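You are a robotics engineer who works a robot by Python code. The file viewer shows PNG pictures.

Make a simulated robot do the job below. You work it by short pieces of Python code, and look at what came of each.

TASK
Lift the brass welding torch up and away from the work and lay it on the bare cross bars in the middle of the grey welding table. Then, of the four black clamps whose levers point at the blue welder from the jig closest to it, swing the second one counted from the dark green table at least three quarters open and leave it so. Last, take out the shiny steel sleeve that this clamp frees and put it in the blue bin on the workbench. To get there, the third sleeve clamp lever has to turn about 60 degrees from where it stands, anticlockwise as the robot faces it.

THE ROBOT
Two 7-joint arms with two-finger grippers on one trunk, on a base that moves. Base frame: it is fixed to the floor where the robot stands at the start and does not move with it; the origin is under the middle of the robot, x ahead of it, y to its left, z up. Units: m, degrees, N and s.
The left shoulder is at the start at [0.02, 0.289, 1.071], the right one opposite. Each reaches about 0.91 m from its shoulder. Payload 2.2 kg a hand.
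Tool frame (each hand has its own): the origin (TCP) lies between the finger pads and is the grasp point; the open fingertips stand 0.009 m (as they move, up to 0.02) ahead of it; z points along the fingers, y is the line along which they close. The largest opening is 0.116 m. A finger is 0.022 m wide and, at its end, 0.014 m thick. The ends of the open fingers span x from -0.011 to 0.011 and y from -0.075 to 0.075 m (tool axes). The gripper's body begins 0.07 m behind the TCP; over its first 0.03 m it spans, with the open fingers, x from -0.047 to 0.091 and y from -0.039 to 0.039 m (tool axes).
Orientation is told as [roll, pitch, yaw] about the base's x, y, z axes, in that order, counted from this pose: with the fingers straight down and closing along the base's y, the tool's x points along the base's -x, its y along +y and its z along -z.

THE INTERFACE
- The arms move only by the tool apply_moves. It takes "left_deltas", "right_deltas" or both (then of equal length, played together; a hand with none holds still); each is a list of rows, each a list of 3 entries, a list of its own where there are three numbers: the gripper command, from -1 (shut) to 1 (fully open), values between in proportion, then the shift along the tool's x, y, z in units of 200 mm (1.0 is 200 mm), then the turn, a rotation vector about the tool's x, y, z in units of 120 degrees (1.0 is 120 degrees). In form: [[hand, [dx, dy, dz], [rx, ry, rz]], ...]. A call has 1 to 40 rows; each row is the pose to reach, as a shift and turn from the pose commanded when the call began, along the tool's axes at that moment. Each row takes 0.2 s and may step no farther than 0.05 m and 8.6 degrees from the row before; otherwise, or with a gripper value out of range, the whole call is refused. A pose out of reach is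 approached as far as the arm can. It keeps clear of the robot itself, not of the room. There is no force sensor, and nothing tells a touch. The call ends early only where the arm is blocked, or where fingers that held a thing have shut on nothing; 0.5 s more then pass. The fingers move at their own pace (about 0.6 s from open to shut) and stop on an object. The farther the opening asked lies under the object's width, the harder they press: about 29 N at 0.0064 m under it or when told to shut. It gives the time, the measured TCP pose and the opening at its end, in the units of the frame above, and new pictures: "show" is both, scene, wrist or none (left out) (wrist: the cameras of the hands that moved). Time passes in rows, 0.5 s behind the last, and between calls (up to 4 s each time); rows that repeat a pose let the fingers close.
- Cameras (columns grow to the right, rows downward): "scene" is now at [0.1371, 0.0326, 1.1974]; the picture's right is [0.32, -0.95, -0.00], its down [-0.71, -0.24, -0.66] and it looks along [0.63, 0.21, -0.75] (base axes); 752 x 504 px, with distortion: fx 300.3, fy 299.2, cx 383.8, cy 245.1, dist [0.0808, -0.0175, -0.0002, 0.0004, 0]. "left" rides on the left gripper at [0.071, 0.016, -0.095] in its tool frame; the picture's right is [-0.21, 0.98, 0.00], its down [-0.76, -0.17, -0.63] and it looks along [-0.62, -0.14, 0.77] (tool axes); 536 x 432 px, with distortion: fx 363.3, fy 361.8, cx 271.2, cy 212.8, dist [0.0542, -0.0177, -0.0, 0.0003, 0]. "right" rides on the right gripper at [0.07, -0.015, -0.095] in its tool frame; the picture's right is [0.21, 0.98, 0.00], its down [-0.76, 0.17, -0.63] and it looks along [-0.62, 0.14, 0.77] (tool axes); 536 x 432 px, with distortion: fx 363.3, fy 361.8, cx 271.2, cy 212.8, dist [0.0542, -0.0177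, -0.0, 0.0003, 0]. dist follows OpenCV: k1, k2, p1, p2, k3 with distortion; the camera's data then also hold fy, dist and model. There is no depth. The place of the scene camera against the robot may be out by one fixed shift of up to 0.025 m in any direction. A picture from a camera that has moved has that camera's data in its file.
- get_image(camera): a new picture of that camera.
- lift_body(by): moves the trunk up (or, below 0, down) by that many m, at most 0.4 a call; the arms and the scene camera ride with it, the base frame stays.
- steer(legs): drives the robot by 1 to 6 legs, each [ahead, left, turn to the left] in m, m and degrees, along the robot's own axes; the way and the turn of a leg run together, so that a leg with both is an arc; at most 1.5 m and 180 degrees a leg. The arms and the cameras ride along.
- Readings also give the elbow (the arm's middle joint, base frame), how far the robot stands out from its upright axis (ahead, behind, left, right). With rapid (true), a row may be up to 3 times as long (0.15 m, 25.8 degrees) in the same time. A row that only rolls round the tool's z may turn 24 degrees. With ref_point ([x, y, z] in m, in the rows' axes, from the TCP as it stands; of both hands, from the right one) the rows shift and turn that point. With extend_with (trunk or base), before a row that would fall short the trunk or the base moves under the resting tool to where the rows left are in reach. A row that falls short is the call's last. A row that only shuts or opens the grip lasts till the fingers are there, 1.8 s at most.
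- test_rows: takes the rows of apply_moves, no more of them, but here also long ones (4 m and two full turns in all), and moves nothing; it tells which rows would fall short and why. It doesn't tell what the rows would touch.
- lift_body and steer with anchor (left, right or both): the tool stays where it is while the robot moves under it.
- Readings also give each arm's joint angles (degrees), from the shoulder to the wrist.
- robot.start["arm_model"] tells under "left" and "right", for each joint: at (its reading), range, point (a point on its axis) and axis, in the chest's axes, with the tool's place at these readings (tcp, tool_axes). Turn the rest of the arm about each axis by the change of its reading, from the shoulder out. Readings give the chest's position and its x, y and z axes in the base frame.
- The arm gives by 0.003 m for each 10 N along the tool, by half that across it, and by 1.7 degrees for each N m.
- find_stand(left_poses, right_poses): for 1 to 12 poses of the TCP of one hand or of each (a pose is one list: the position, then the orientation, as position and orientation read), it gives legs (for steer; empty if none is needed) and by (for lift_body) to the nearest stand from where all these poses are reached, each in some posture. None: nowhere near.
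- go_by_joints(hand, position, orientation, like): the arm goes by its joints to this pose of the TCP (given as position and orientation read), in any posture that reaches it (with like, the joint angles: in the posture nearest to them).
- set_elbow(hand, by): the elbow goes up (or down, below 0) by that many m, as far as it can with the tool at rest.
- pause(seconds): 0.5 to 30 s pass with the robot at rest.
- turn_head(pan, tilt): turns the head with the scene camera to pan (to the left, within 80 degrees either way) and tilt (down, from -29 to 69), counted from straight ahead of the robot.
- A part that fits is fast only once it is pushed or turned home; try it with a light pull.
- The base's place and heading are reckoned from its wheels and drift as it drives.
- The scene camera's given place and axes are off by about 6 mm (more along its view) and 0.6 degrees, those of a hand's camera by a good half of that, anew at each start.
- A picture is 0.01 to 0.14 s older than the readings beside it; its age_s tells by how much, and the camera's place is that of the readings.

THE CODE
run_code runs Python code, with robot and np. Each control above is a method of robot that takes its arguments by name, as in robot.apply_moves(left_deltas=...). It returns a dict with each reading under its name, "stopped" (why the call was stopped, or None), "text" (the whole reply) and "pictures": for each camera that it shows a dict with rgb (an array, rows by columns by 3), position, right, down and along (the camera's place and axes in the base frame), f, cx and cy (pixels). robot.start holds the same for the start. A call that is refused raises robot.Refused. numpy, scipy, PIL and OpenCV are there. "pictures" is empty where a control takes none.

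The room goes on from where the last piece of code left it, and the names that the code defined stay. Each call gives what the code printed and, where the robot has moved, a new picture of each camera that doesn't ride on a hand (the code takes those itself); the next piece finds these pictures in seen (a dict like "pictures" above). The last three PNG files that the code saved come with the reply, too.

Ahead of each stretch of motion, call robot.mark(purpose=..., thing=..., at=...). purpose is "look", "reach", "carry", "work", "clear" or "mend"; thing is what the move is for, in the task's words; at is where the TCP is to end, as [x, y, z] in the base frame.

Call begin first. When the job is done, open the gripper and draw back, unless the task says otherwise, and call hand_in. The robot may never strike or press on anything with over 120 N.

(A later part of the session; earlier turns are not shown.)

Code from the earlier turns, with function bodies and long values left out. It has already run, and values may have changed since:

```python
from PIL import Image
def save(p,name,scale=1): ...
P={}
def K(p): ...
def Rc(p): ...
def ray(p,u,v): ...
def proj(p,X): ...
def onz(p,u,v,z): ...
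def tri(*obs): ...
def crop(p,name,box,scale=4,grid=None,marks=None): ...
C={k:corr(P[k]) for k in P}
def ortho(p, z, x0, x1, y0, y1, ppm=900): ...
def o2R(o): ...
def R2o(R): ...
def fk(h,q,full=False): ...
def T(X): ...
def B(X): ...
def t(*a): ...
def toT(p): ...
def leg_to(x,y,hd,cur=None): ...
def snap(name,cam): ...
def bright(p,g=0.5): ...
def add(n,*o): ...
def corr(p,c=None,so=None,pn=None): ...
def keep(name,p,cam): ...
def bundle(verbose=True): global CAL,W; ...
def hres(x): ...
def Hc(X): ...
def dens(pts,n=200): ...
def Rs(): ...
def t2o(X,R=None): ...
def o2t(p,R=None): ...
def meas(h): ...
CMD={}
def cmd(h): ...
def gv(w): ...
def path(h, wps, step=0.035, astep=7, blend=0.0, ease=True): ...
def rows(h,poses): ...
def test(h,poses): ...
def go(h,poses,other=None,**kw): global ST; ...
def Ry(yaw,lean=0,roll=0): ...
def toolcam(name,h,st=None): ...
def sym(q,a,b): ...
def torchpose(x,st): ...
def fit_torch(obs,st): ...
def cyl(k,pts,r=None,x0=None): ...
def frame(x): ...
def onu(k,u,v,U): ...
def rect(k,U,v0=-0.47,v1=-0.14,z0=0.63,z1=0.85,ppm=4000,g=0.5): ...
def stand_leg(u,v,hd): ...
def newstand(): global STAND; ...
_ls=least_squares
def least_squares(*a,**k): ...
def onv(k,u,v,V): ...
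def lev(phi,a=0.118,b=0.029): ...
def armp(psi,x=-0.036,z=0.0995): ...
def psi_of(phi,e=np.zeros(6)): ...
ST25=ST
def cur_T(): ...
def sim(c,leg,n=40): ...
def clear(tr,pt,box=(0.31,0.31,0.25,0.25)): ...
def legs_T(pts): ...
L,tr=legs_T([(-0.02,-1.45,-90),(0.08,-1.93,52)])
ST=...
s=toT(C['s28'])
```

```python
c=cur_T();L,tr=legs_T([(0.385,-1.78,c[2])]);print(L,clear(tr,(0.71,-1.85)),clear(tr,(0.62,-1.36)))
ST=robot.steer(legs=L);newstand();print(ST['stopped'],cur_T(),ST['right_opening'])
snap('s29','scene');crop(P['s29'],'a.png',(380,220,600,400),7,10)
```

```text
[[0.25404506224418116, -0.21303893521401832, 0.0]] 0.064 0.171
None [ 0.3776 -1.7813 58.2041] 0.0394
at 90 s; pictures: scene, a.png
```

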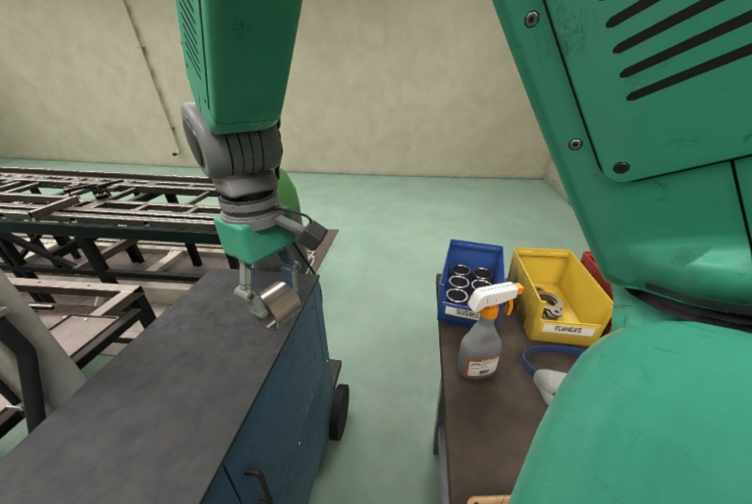

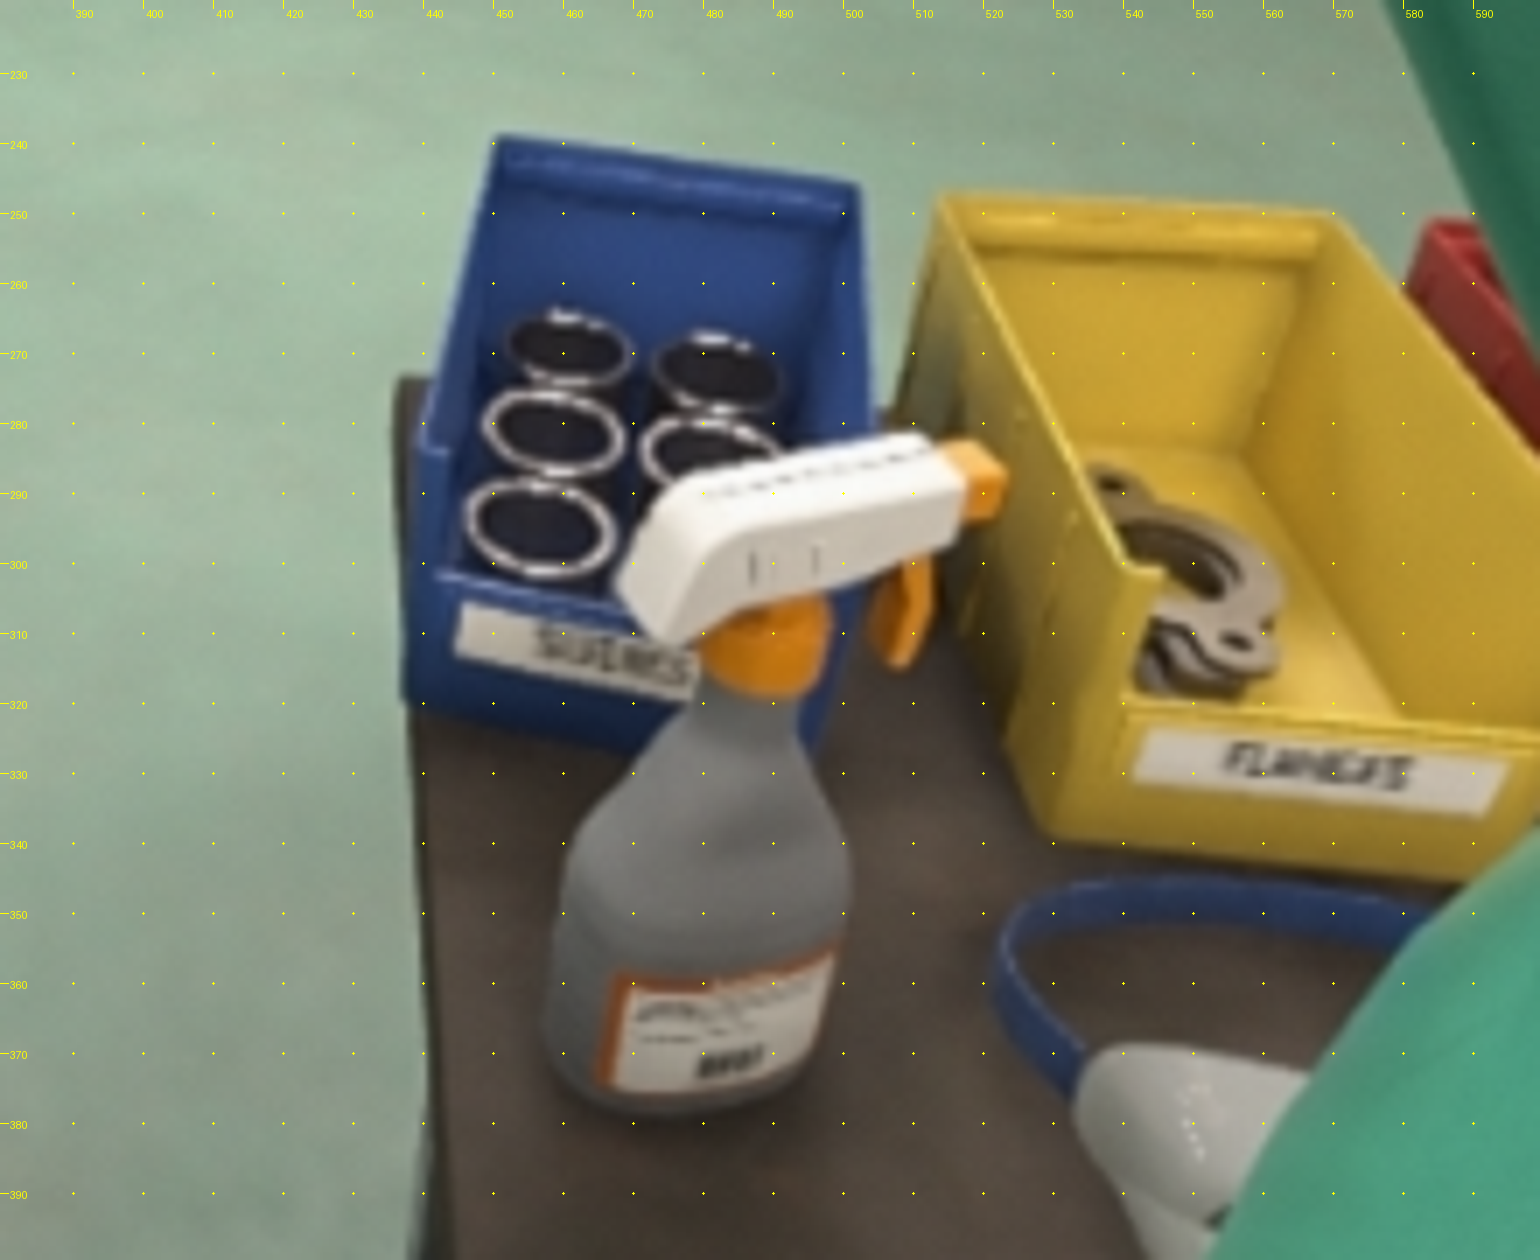

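```python
for n,a,b in [('BLtop',(418.5,199.5),(450.5,238.7)),('BRtop',(456.5,203.7),(502.3,245.8)),('FLtop',(404.5,224.5),(439.5,283.5)),('FLbot',(405,255.5),(437.3,319.5)),('lipL',(407.3,239.7),(442,301.3)),('nozzle',(450.5,216),(519.3,288)),('headtop',(445,211.8),(510,281.5)),('yBL',(464.5,204.3),(513.7,246.8)),('yFL',(472.5,233),(540,300.7)),('yFLbot',(468.5,264.5),(529,338.5)),('sl1',(420,237.5),(456.7,295))]:
    print(n,t(('s28',*a),('s29',*b)))
s=toT(C['s29'])
for z in (0.9,):
    print('FL',onz(s,437.3,319.5,z),'bench back',onz(s,436.3,273.5,z),'bottle',onz(s,476,378.5,z))
for z in (1.02,1.03):print(z,onz(s,450.5,238.7,z),onz(s,502.3,245.8,z),onz(s,439.5,283.5,z))
for uv in [(456.7,295),(458.6,281.4),(460.7,269.6),(482.3,273),(481.5,284.7)]:print(onz(s,*uv,0.946))
```

```text
BLtop (array([ 1.3095, -1.8493,  1.0397]), [0.0007, 0.0007])
BRtop (array([ 1.2856, -1.9908,  1.0376]), [0.0006, 0.0006])
FLtop (array([ 1.0926, -1.8069,  1.0369]), [0.0002, 0.0002])
FLbot (array([ 1.1072, -1.8123,  0.9074]), [0.0007, 0.0007])
lipL (array([ 1.1004, -1.8182,  0.9759]), [0.0006, 0.0006])
nozzle (array([ 0.978 , -1.9361,  1.1264]), [0.0, 0.0])
headtop (array([ 0.9851, -1.9206,  1.1348]), [0.0005, 0.0005])
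yBL (array([ 1.2803, -2.0193,  1.0388]), [0.001, 0.001])
yFL (array([ 1.0582, -2.0184,  1.035 ]), [0.0, 0.0])
yFLbot (array([ 1.0631, -2.0235,  0.9143]), [0.0002, 0.0002])
sl1 (array([ 1.1491, -1.861 ,  0.9598]), [0.0, 0.0])
FL [ 1.1154 -1.8139  0.9   ] bench back [ 1.3244 -1.8205  0.9   ] bottle [ 0.9499 -1.8867  0.9   ]
1.02 [ 1.3462 -1.8549  1.02  ] [ 1.3173 -2.0014  1.02  ] [ 1.1149 -1.8096  1.02  ]
1.03 [ 1.328  -1.8524  1.03  ] [ 1.2997 -1.9957  1.03  ] [ 1.1017 -1.8081  1.03  ]
[ 1.166  -1.8642  0.946 ]
[ 1.2277 -1.8757  0.946 ]
[ 1.2881 -1.8883  0.946 ]
[ 1.277  -1.9496  0.946 ]
[ 1.2192 -1.9376  0.946 ]
at 90 s; pictures: none, as the robot has not moved
```

```python
cs=[onz(s,*uv,0.957) for uv in [(458.6,281.4),(460.7,269.6),(482.3,273),(481.5,284.7)]];print(np.array(cs));PK=np.mean(cs,0);print(PK)
Rb_=Ry(79.5,0);tgt=np.array([PK[0],PK[1],1.008]);hov=tgt+[0,0,0.095]
robot.mark(purpose="carry",thing="shiny steel sleeve",at=t2o(tgt).tolist())
pp=path('right',[([1.185,-1.83,1.19],Ry(76,0),-1),(hov+[0,0,0.04],Rb_,-1),(hov,Rb_,-1)],step=0.038,blend=1.5)
print(min(np.linalg.norm(p[0][:2]-[0.99,-1.887]) for p in pp))
r=test('right',pp+[(tgt,Rb_,-1),(tgt-[0,0,0.03],Rb_,-1)])
if 'every row' in r['text']: go('right',pp)
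snap('s30','scene');snap('r30','right');ST30=ST
mk=[[1.3095,-1.8493,1.038],[1.0926,-1.8069,1.037]]+cs
crop(P['s30'],'a.png',(380,160,600,380),6,10)
crop(P['r30'],'b.png',(0,0,536,432),2.6,20,proj(C['r30'],B(mk)))
```

```text
[[ 1.2129 -1.8729  0.957 ]
 [ 1.2721 -1.8852  0.957 ]
 [ 1.2612 -1.9453  0.957 ]
 [ 1.2046 -1.9335  0.957 ]]
[ 1.2377 -1.9092  0.957 ]
0.16694696847472767
20 rows: every row is in reach
right at [ 1.2374 -1.9092  1.1032] err [-0.0003  0.      0.0002] rot err [0.2 0.2 0.3] open 0.0394 [147.6, 48.4, -37.7, 73.6, -12.9, -51.4, -70.6] elbow [ 0.9495 -1.9452  1.4984]
stopped None ["right joints allow a turn about the tool's z of: [280.0, -120.0]"] chest [ 0.3821 -1.7821  1.3205]
at 95 s; pictures: scene, a.png, b.png
```

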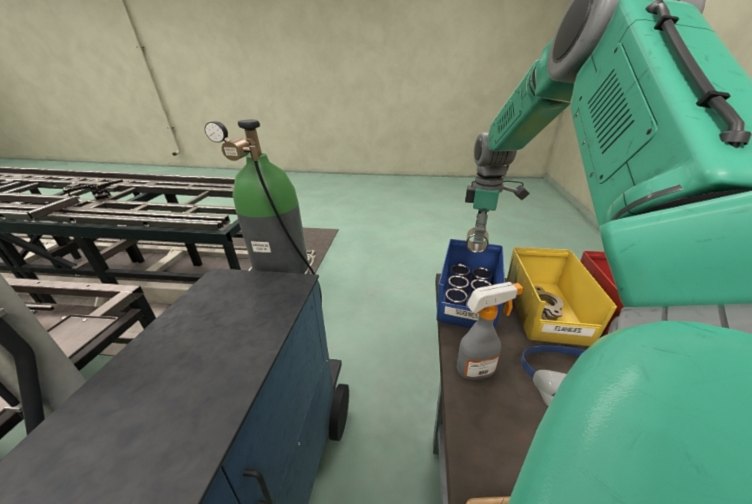

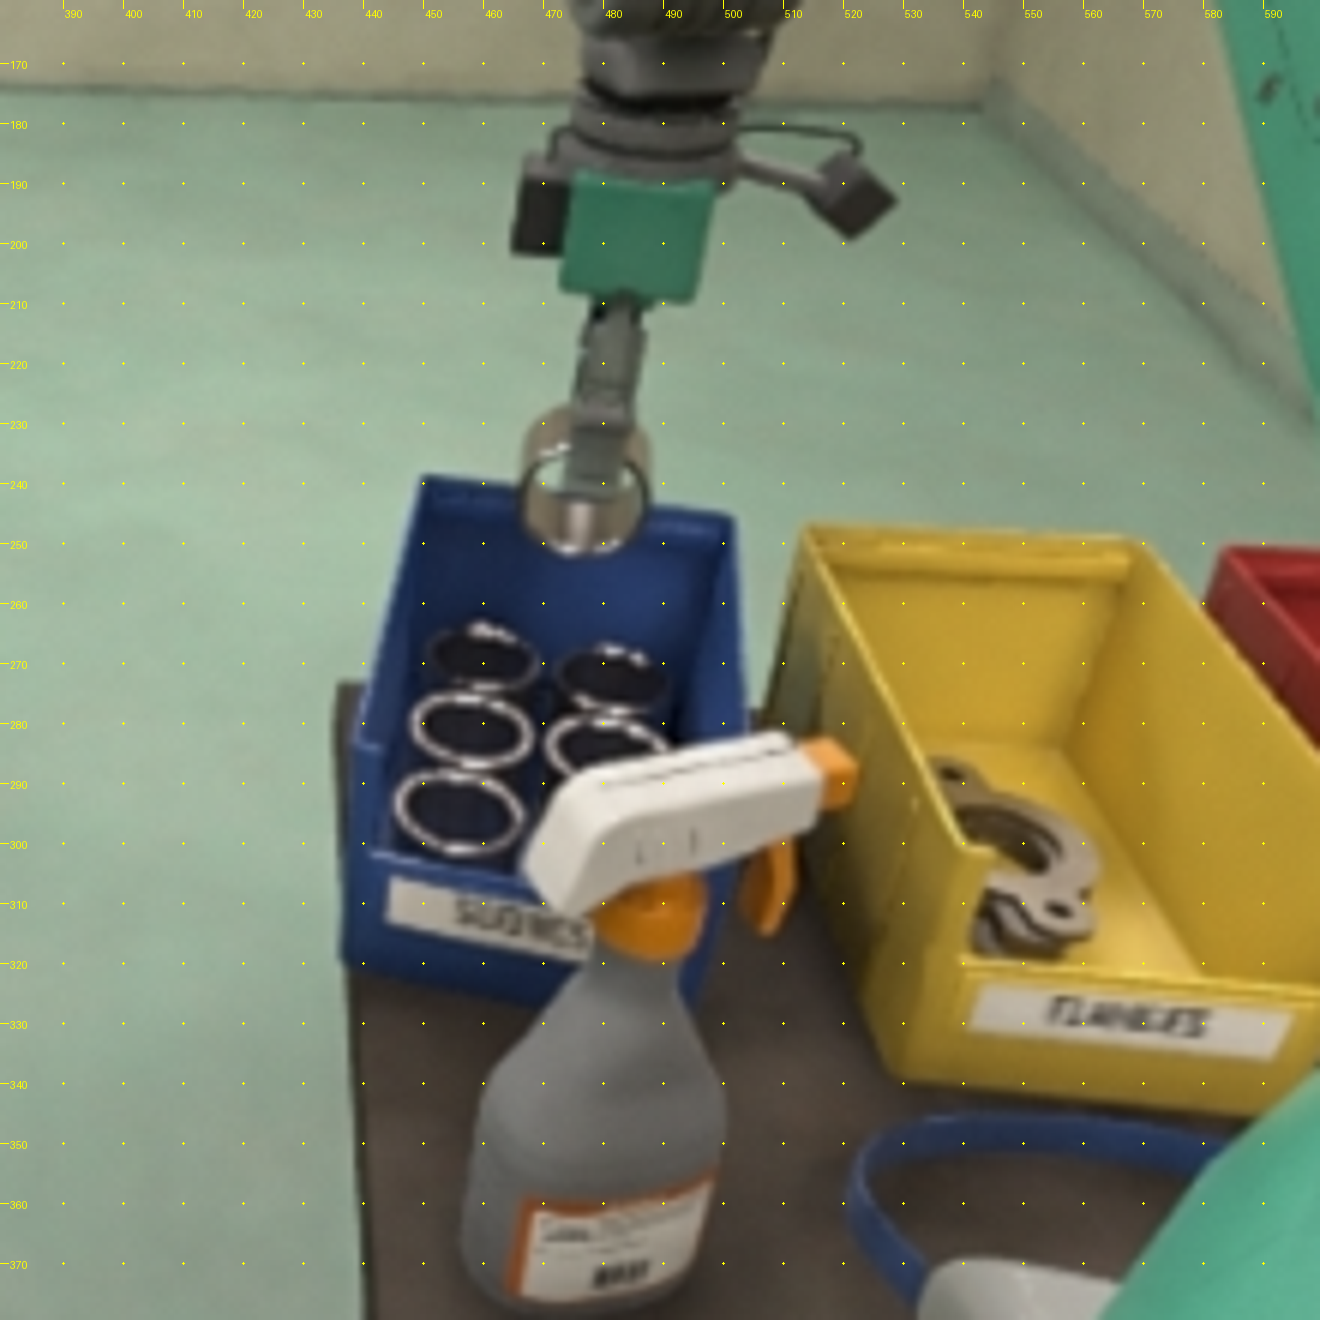

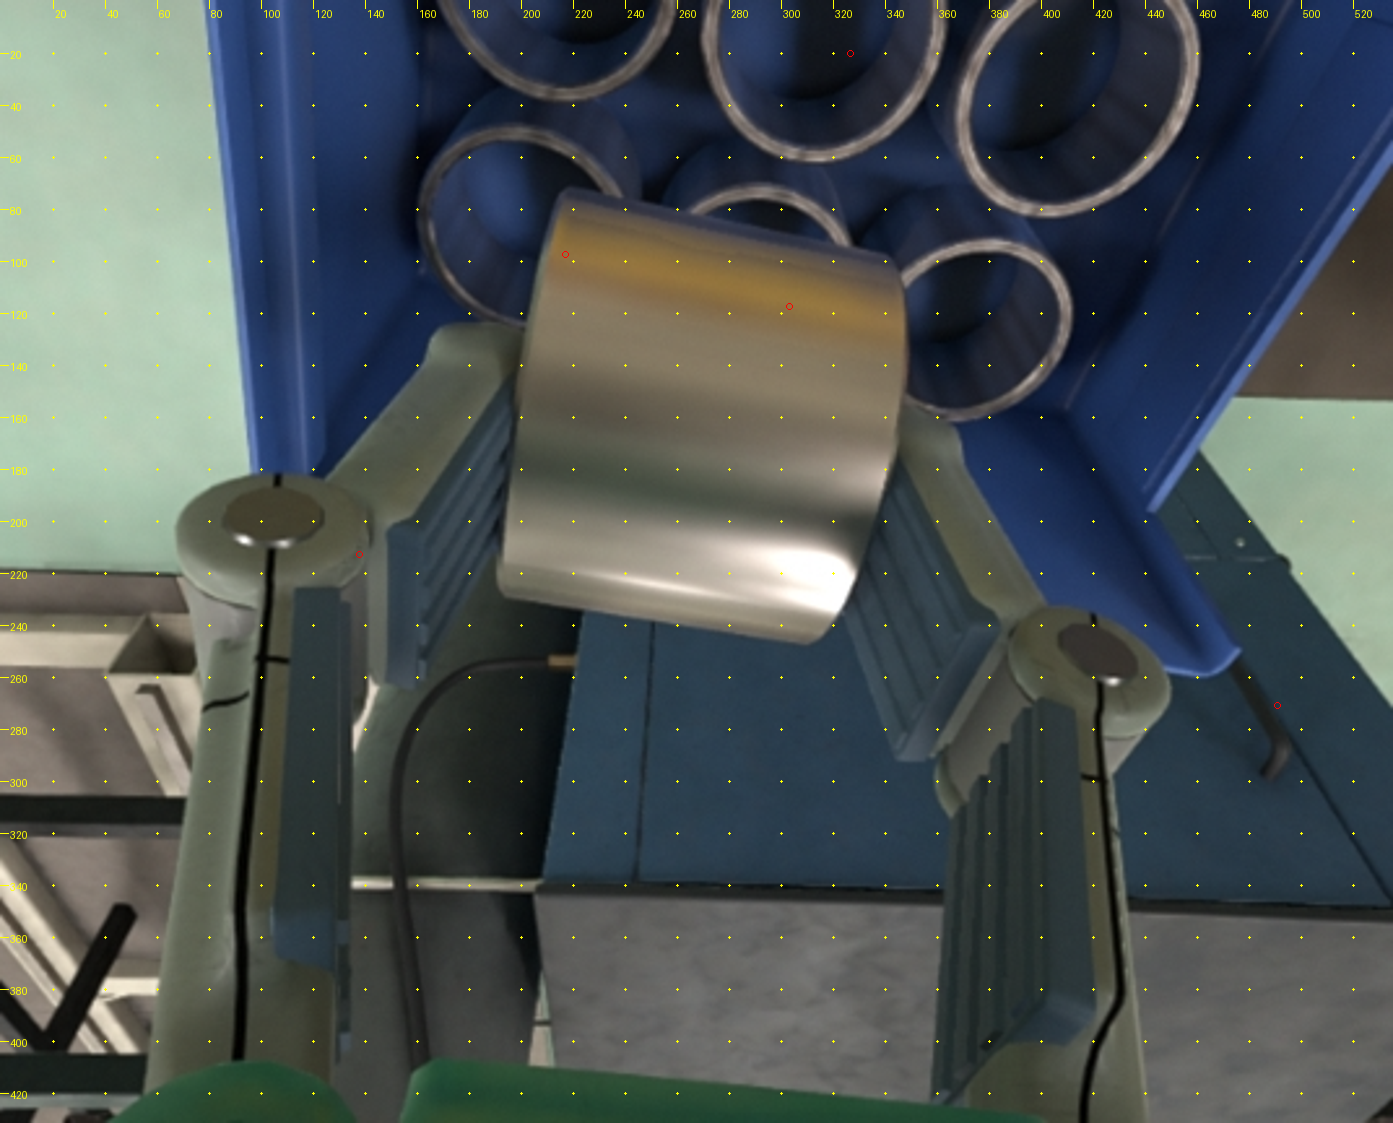

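```python
def ring(obs,x0):
    def rs(x):
        return np.array([np.linalg.norm(onz(toT(C[k]),u,v,x[2])[:2]-x[:2])-x[3] for k,u,v in obs])*1000
    s=_ls(rs,x0,x_scale=0.01);print(s.x,s.fun.round(1));return s.x
Q={}
for n,a,b in [('FL',(456,294.7),(373.5,127)),('ML',(458,281.2),(289,107)),('BL',(460,269.3),(201,87)),('MR',(480.8,284.5),(316,11)),('BR',(481.6,272.8),(215,-14))]:
    X,e=t(('s30',*a),('r30',*b));Q[n]=X;print(n,X,e)
print('FLtop',t(('s30',439,283.3),('r30',468,259.5)),'lip',t(('s30',441.3,301.3),('r30',443,196)))
ring([('r30',410,120),('r30',380,93.5),('r30',368,158.5),('r30',350,104),('r30',400,144),('s30',446,293.8),('s30',466.3,295.7),('s30',456,301),('s30',456,288.3)],[1.16,-1.86,0.95,0.025])
ring([('r30',271.5,15),('r30',311,59),('r30',360.5,7),('r30',346,43),('r30',283,46),('s30',471,283.7),('s30',481,279.2),('s30',474,288.5),('s30',489.5,283.5)],[1.21,-1.93,0.95,0.025])
p_,R_=meas('right');print('held sleeve centre in tool', o2t(ST25['right_position'],o2R(ST25['right_orientation']))[1].T@(np.array([1.1465,-0.202,0.704])-o2t(ST25['right_position'])))
```

```text
FL [ 1.1607 -1.8631  0.9509] [0.0009, 0.0009]
ML [ 1.2233 -1.8754  0.9489] [0.0013, 0.0013]
BL [ 1.2843 -1.8874  0.9483] [0.0012, 0.0012]
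MR [ 1.2112 -1.9357  0.9518] [0.0015, 0.0015]
BR [ 1.27   -1.947   0.9507] [0.0006, 0.0006]
FLtop (array([ 1.1043, -1.8086,  1.029 ]), [0.0001, 0.0001]) lip (array([ 1.1037, -1.819 ,  0.9735]), [0.0006, 0.0006])
[ 1.1614 -1.8629  0.9514  0.0262] [ 0.4 -0.4 -1.1  0.   0.2  0.5 -0.3  0.2  0.5]
[ 1.2108 -1.9355  0.9504  0.0267] [-0.5 -0.9 -0.  -0.3 -0.7  0.4  1.6  1.  -0.6]
held sleeve centre in tool [0.001  0.0011 0.0248]
at 95 s; pictures: none, as the robot has not moved
```

```python
FR=Q['FL']+Q['MR']-Q['ML'];PK=(Q['FL']+Q['ML']+Q['MR']+FR)/4;print(PK)
Rb_=Ry(78.6,0);tgt=np.array([PK[0]+0.001,PK[1]+0.001,1.0])
robot.mark(purpose="carry",thing="shiny steel sleeve",at=t2o(tgt).tolist())
pp=path('right',[(tgt+[0,0,0.045],Rb_,-1),(tgt,Rb_,-1)],step=0.02,blend=1.5)
go('right',pp)
snap('s31','scene');snap('r31','right')
crop(P['s31'],'a.png',(380,180,600,380),6,10)
crop(P['r31'],'b.png',(0,0,536,432),2,20)
```

```text
[ 1.186  -1.8994  0.9513]
right at [ 1.1862 -1.8986  1.001 ] err [-0.0007 -0.0002  0.001 ] rot err [ 0.3  0.1 -0.2] open 0.0394 [140.2, 50.7, -34.1, 85.0, -13.9, -34.7, -67.1] elbow [ 0.9637 -1.9348  1.4707]
stopped None ["right joints allow a turn about the tool's z of: [290.0, -130.0]"] chest [ 0.3828 -1.7809  1.32  ]
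at 97 s; pictures: scene, a.png, b.png
```

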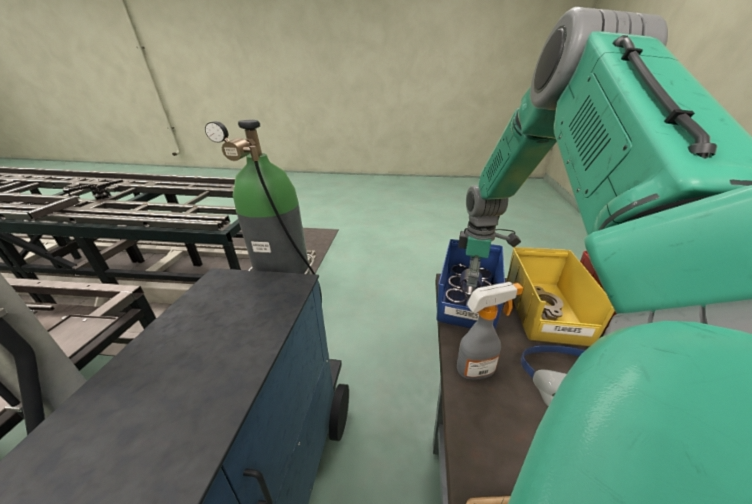

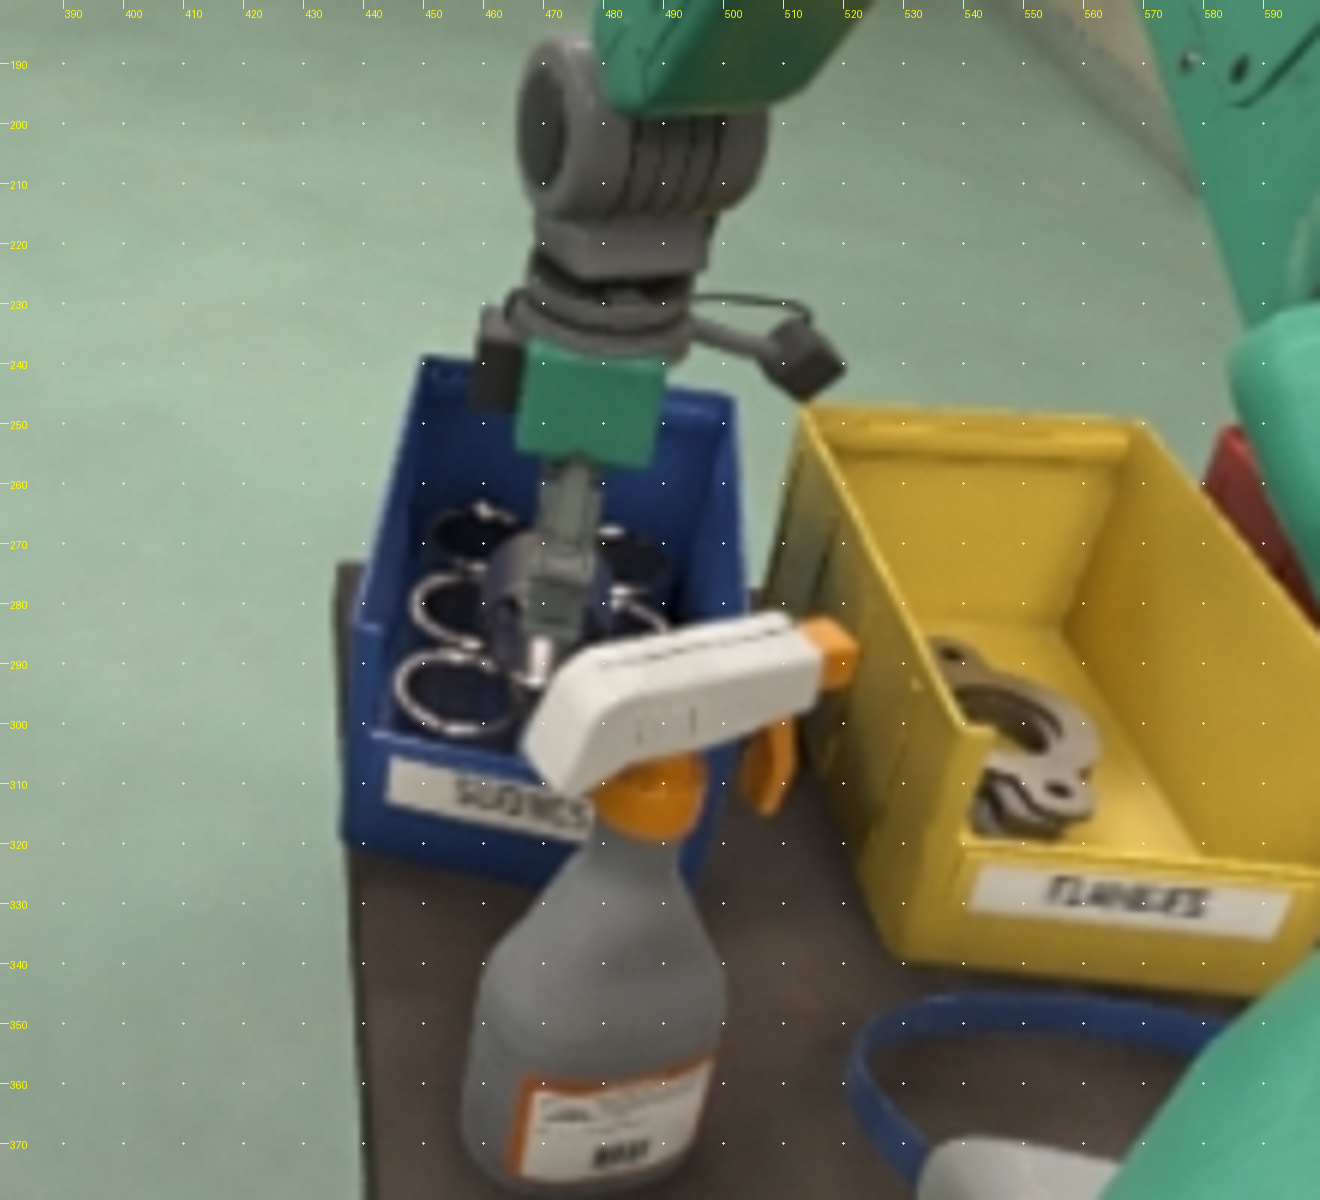

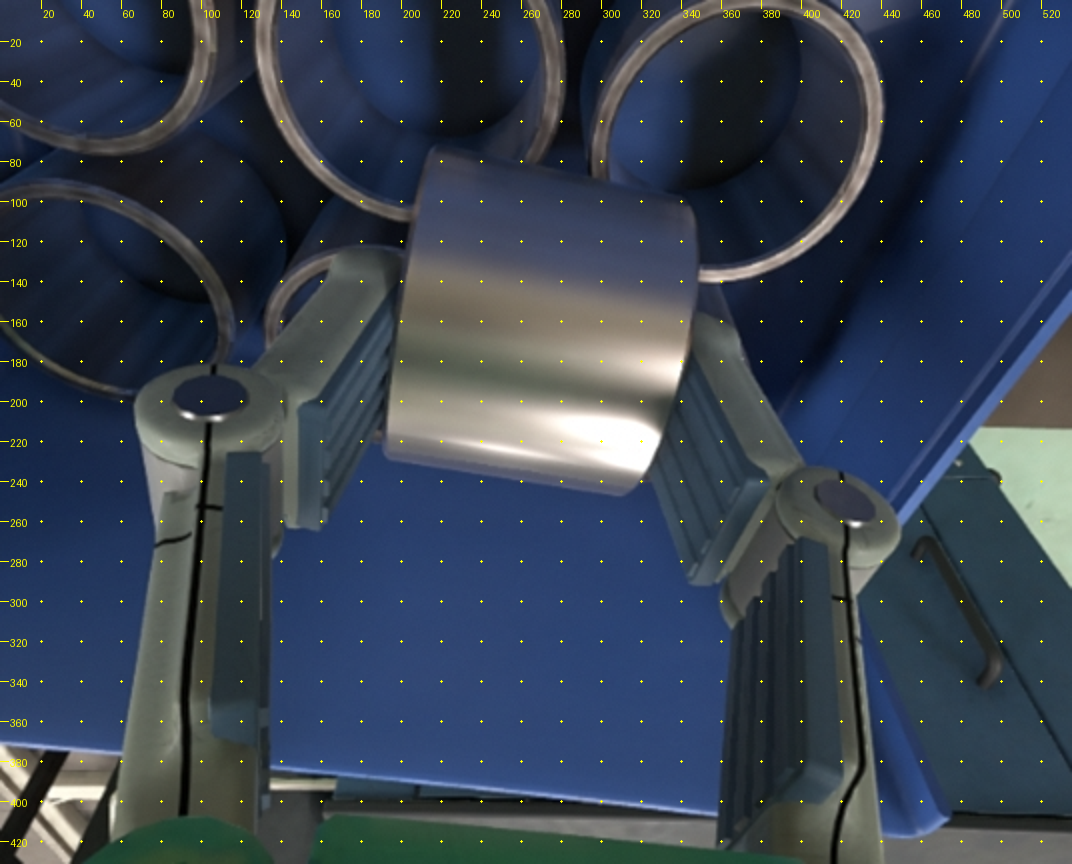

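```python
x=ring([('r30',370,47),('r30',405,79.5),('r30',458,20),('r30',440,64),('r30',385,11),('r31',299,85),('r31',380,2),('r31',437,50),('r31',355,137),('r31',415,108),('r31',325,24)],[1.15,-1.92,0.95,0.026])
p_,R_=meas('right');gap=p_[2]-0.0513-x[2];print('gap',gap)
dz=float(np.clip(gap+0.002,0,0.006))
robot.mark(purpose="clear",thing="shiny steel sleeve",at=t2o([1.12,-1.80,1.2]).tolist())
t2=tgt-[0,0,dz]
go('right',([(t2,Rb_,-1)] if dz>0.002 else [])+[(t2,Rb_,gv(0.062))])
snap('s32','scene');snap('r32','right')
crop(P['s32'],'a.png',(380,180,600,380),6,10)
crop(P['r32'],'b.png',(0,0,536,432),2,20)
```

```text
[ 1.1521 -1.9252  0.9588  0.0245] [ 0.4 -0.1  1.1  1.2 -0.2  0.4 -0.7 -0.4 -0.6 -1.2  0.1]
gap -0.00905916000810647
right at [ 1.187  -1.8988  1.0003] err [ 0.0001 -0.0004  0.0003] rot err [ 0.3  0.1 -0.1] open 0.06 [139.9, 50.9, -33.9, 84.8, -13.8, -34.7, -66.9] elbow [ 0.9654 -1.9378  1.4665]
stopped None ["right joints allow a turn about the tool's z of: [290.0, -130.0]"] chest [ 0.383  -1.7809  1.3199]
at 97 s; pictures: scene, a.png, b.png
```

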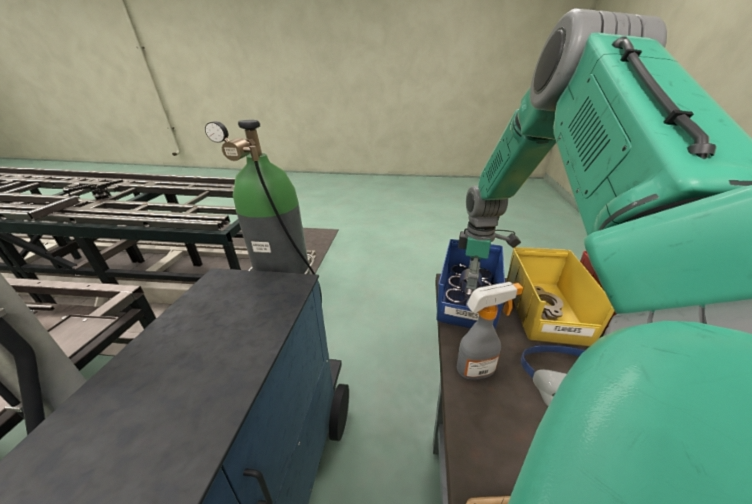

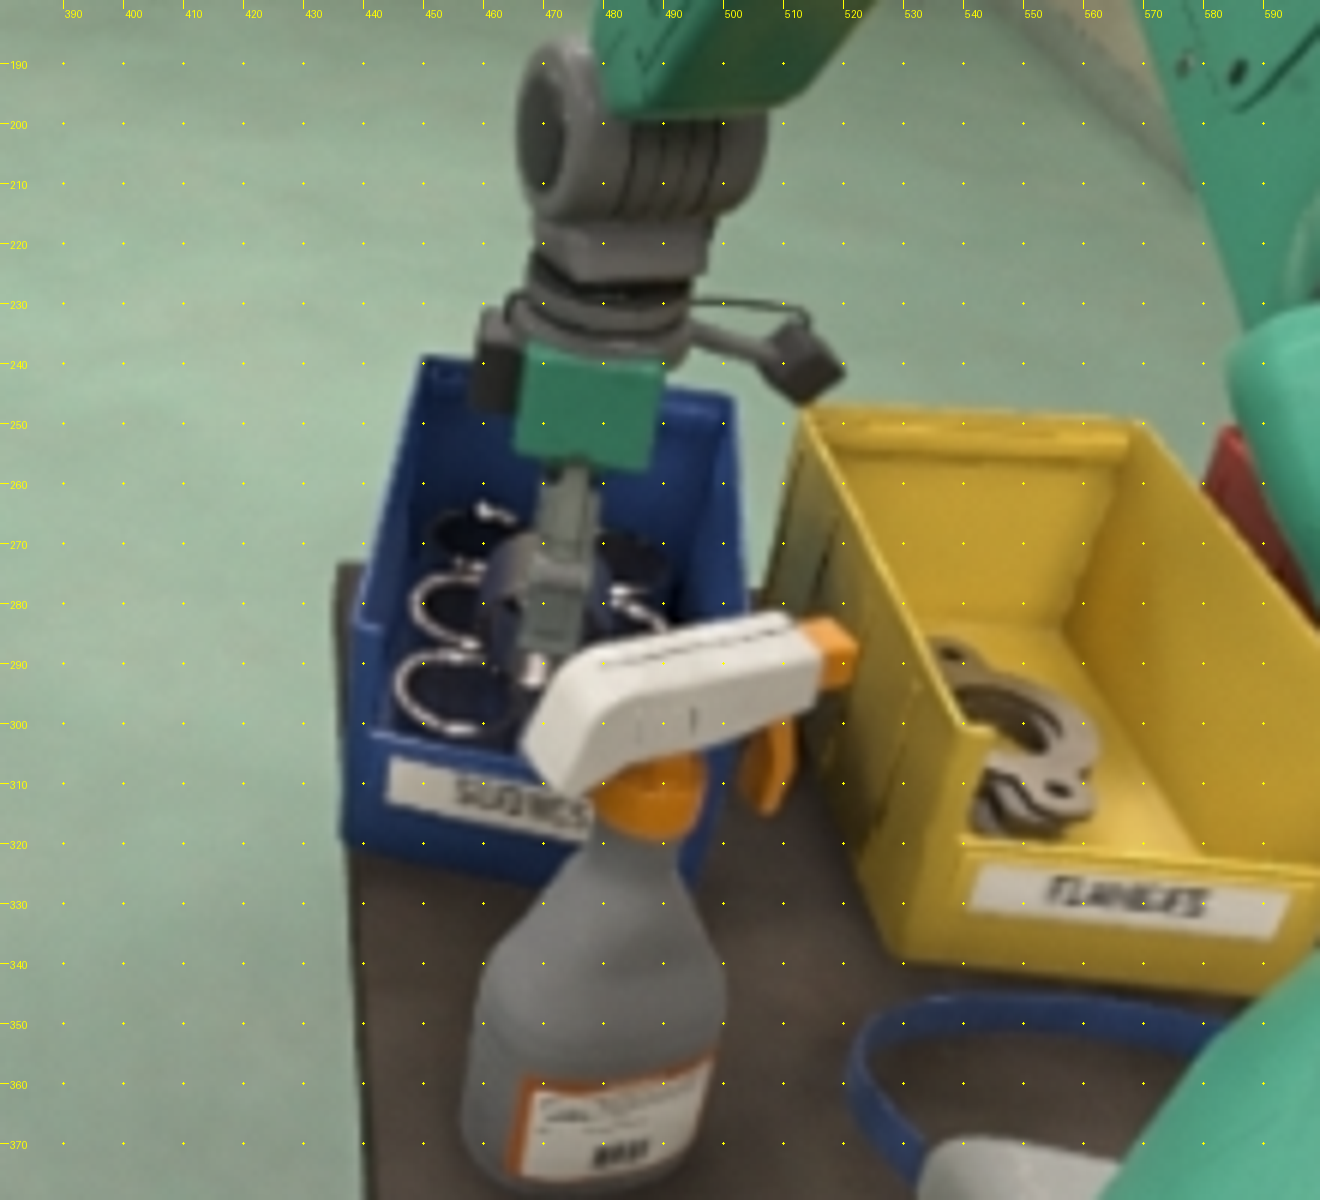

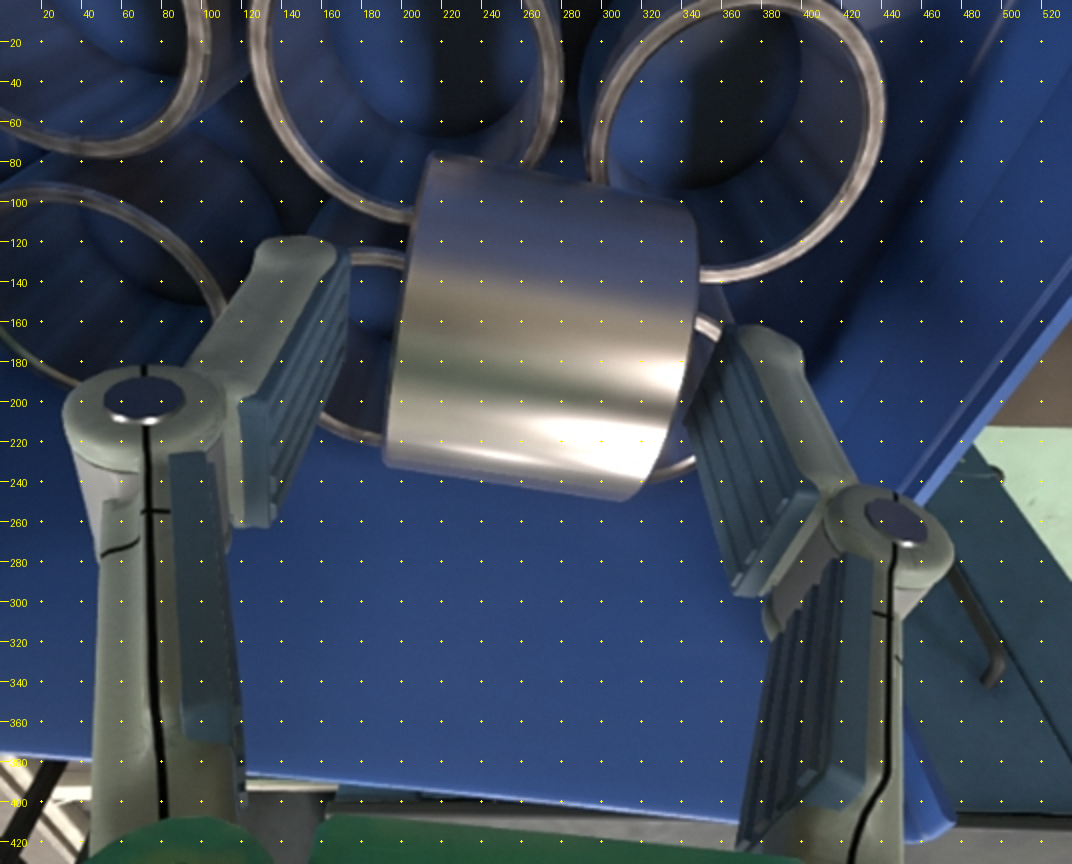

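```python
end=np.array([1.09,-1.73,1.21])
robot.mark(purpose="clear",thing="shiny steel sleeve",at=t2o(end).tolist())
pp=path('right',[(t2+[0,0,0.07],Rb_,gv(0.062)),(t2+[0,0.01,0.15],Rb_,gv(0.08)),(end,Ry(72,0),1.0)],step=0.035,blend=1.2)
r=test('right',pp)
if 'every row' in r['text']: go('right',pp)
snap('s33','scene')
crop(P['s33'],'a.png',(380,200,600,400),6,10)
crop(P['s28'],'b.png',(0,180,200,340),6,10)
```

```text
12 rows: every row is in reach
right at [ 1.089  -1.7308  1.2115] err [-0.001  -0.0008  0.0015] rot err [ 0.1  0.1 -0.3] open 0.1144 [154.7, 18.5, -31.4, 99.6, -1.7, -49.2, -48.7] elbow [ 0.8328 -1.8415  1.6192]
stopped None ["right joints allow a turn about the tool's z of: [270.0, -170.0]"] chest [ 0.3787 -1.7796  1.3205]
at 100 s; pictures: scene, a.png, b.png
```

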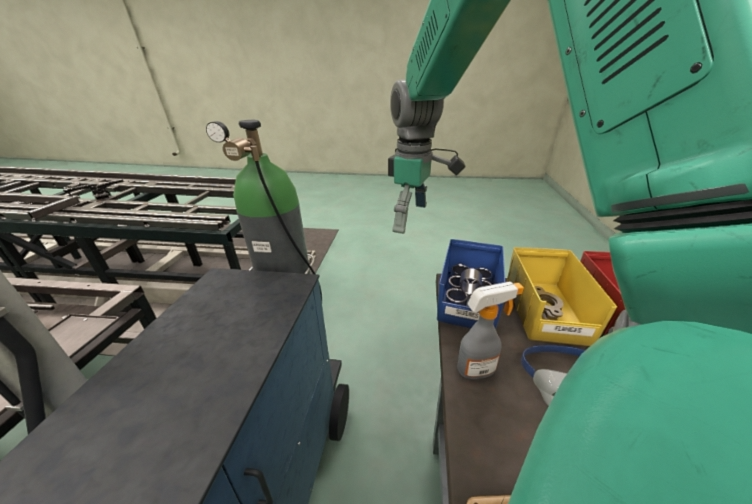

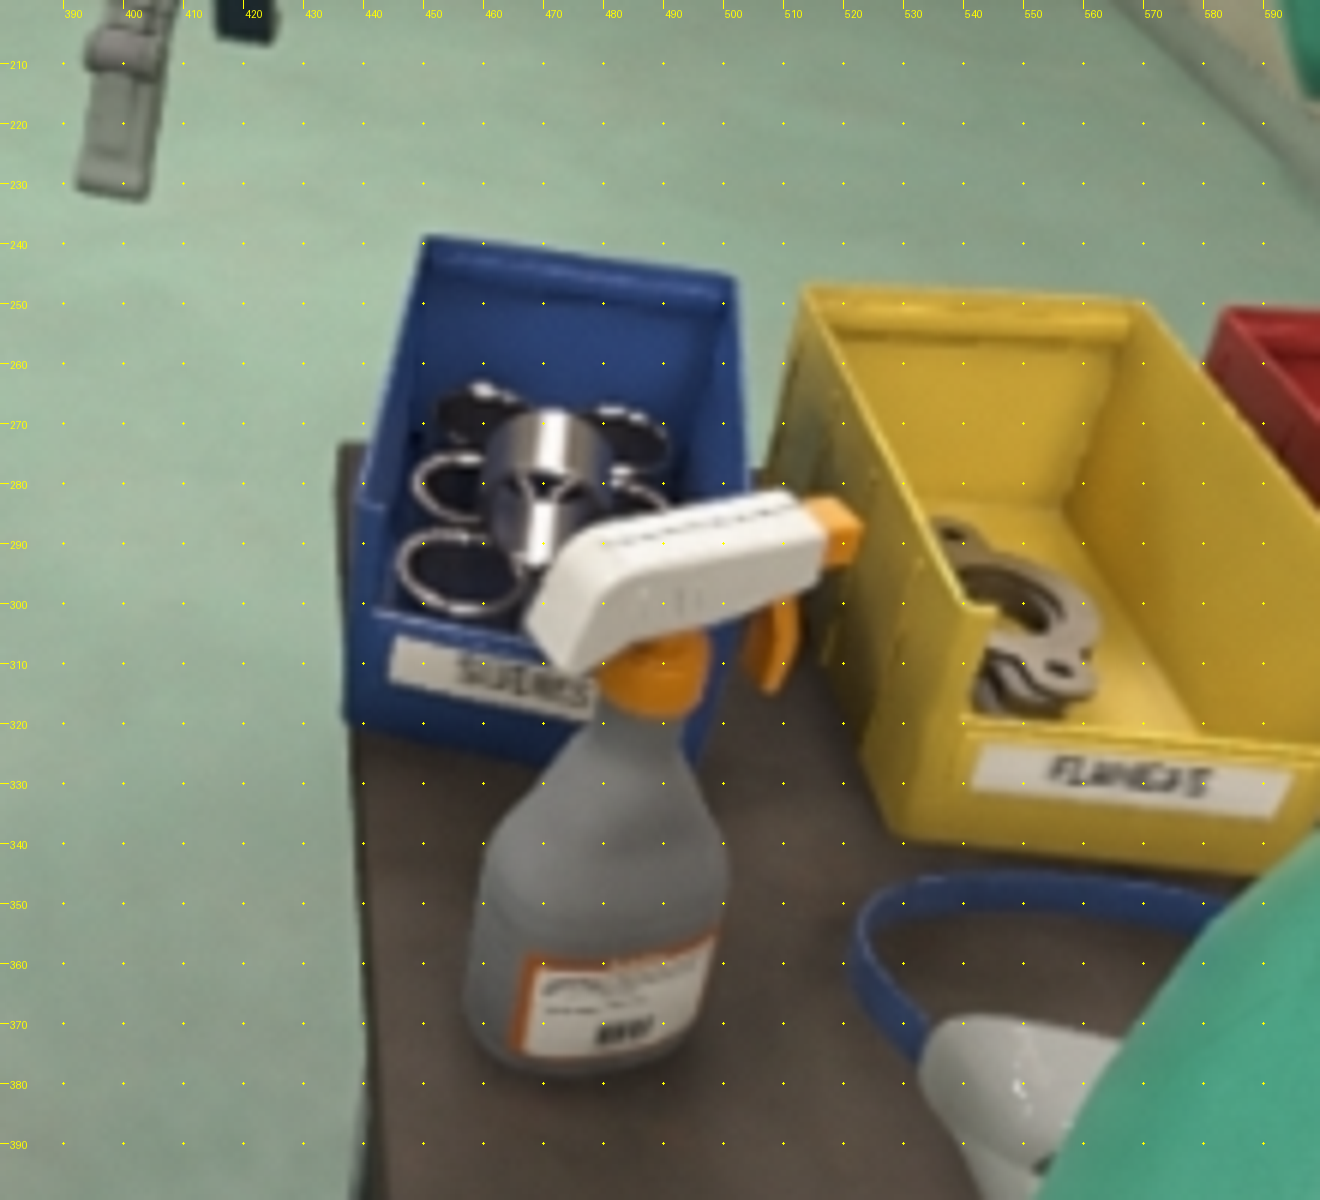

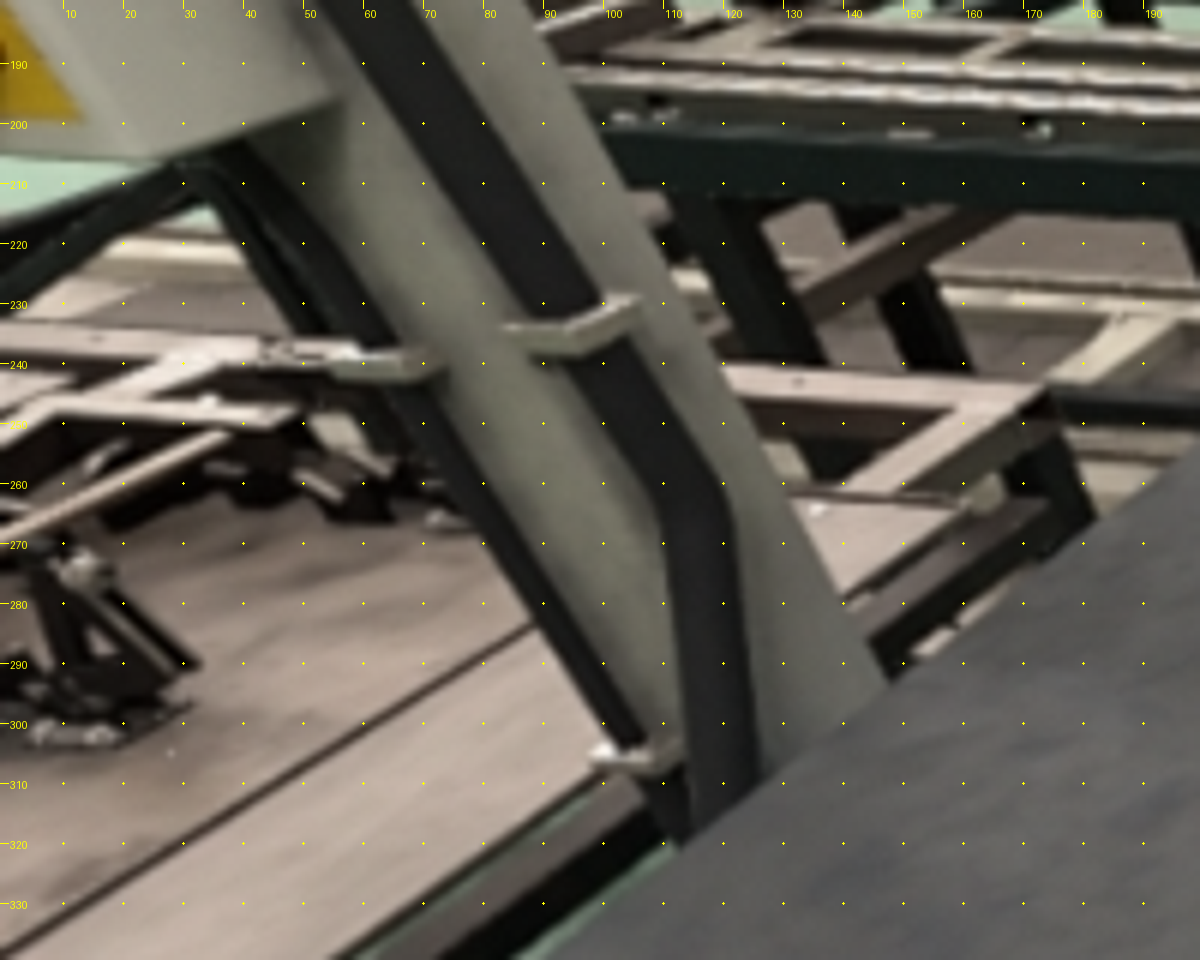

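```python
robot.mark(purpose="look",thing="brass welding torch and the opened clamp",at=list(ST['right_position']))
ST=robot.turn_head(pan=8,tilt=22)
snap('s34','scene')
uv=proj(C['s34'],B([1.0,0.1,0.73]))[0];print(uv)
x0,y0=int(uv[0]-110),int(uv[1]-70)
crop(P['s34'],'a.png',(x0,y0,x0+220,y0+150),7,20)
```

```text
[354.4041 247.2682]
at 102 s; pictures: scene, a.png
```

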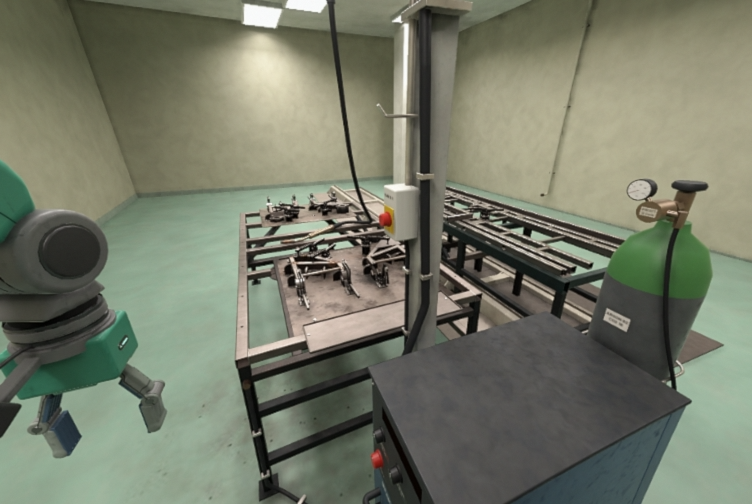

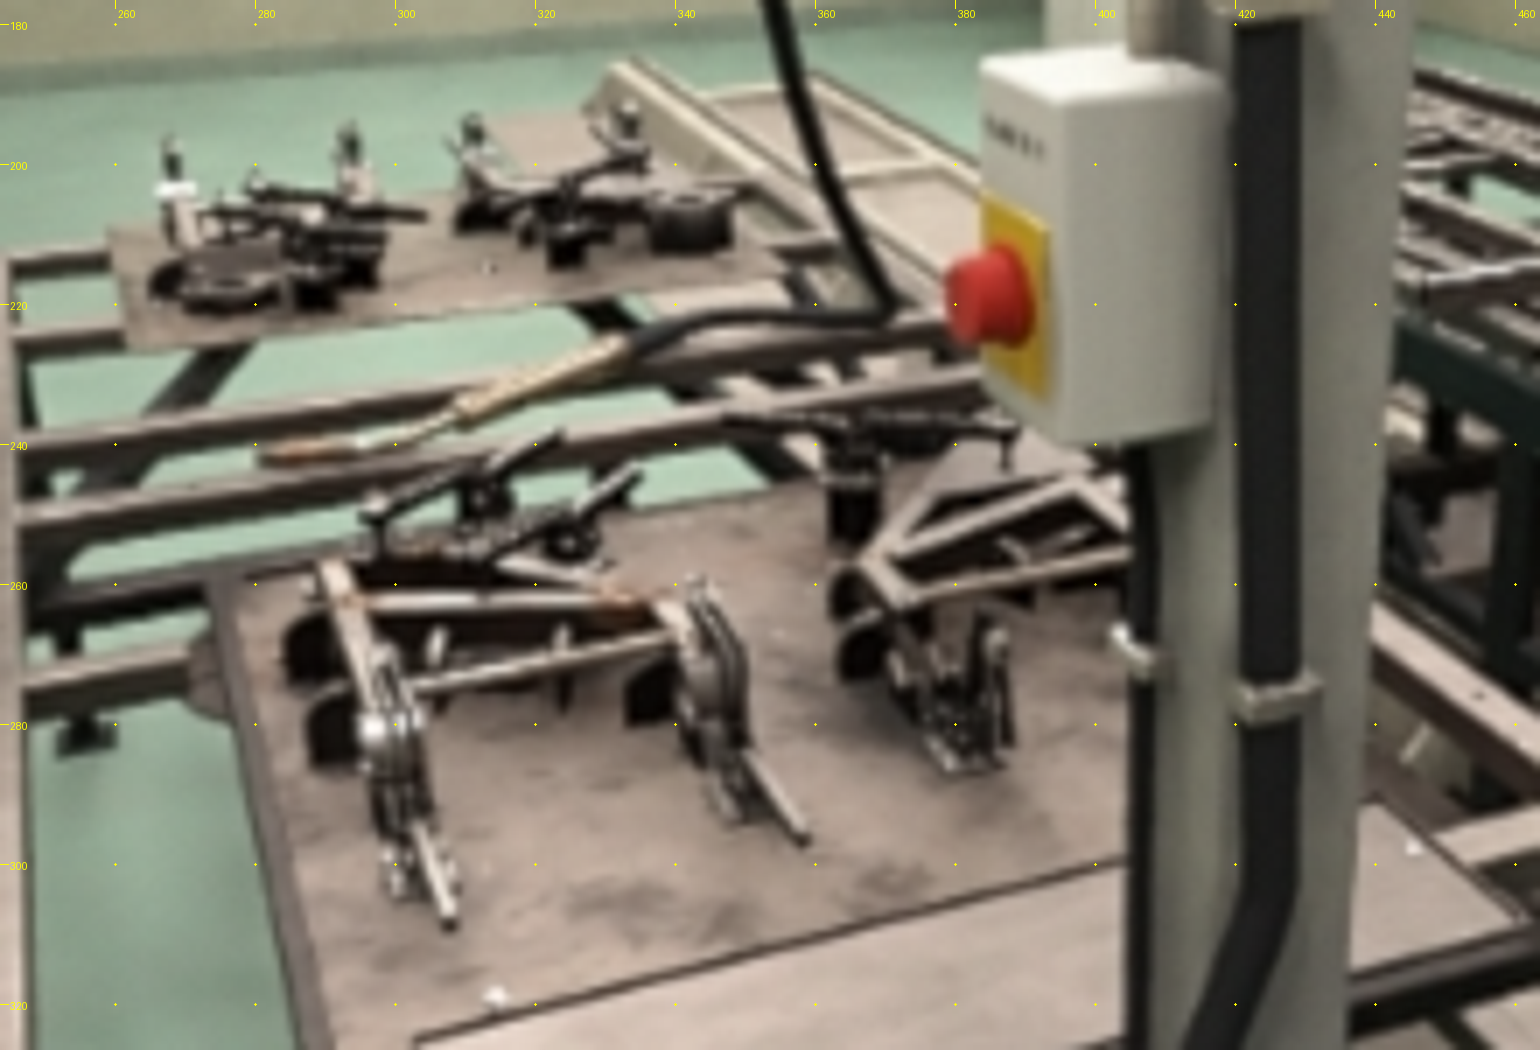

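Request:
hand_in()

```text
Handed in.
```

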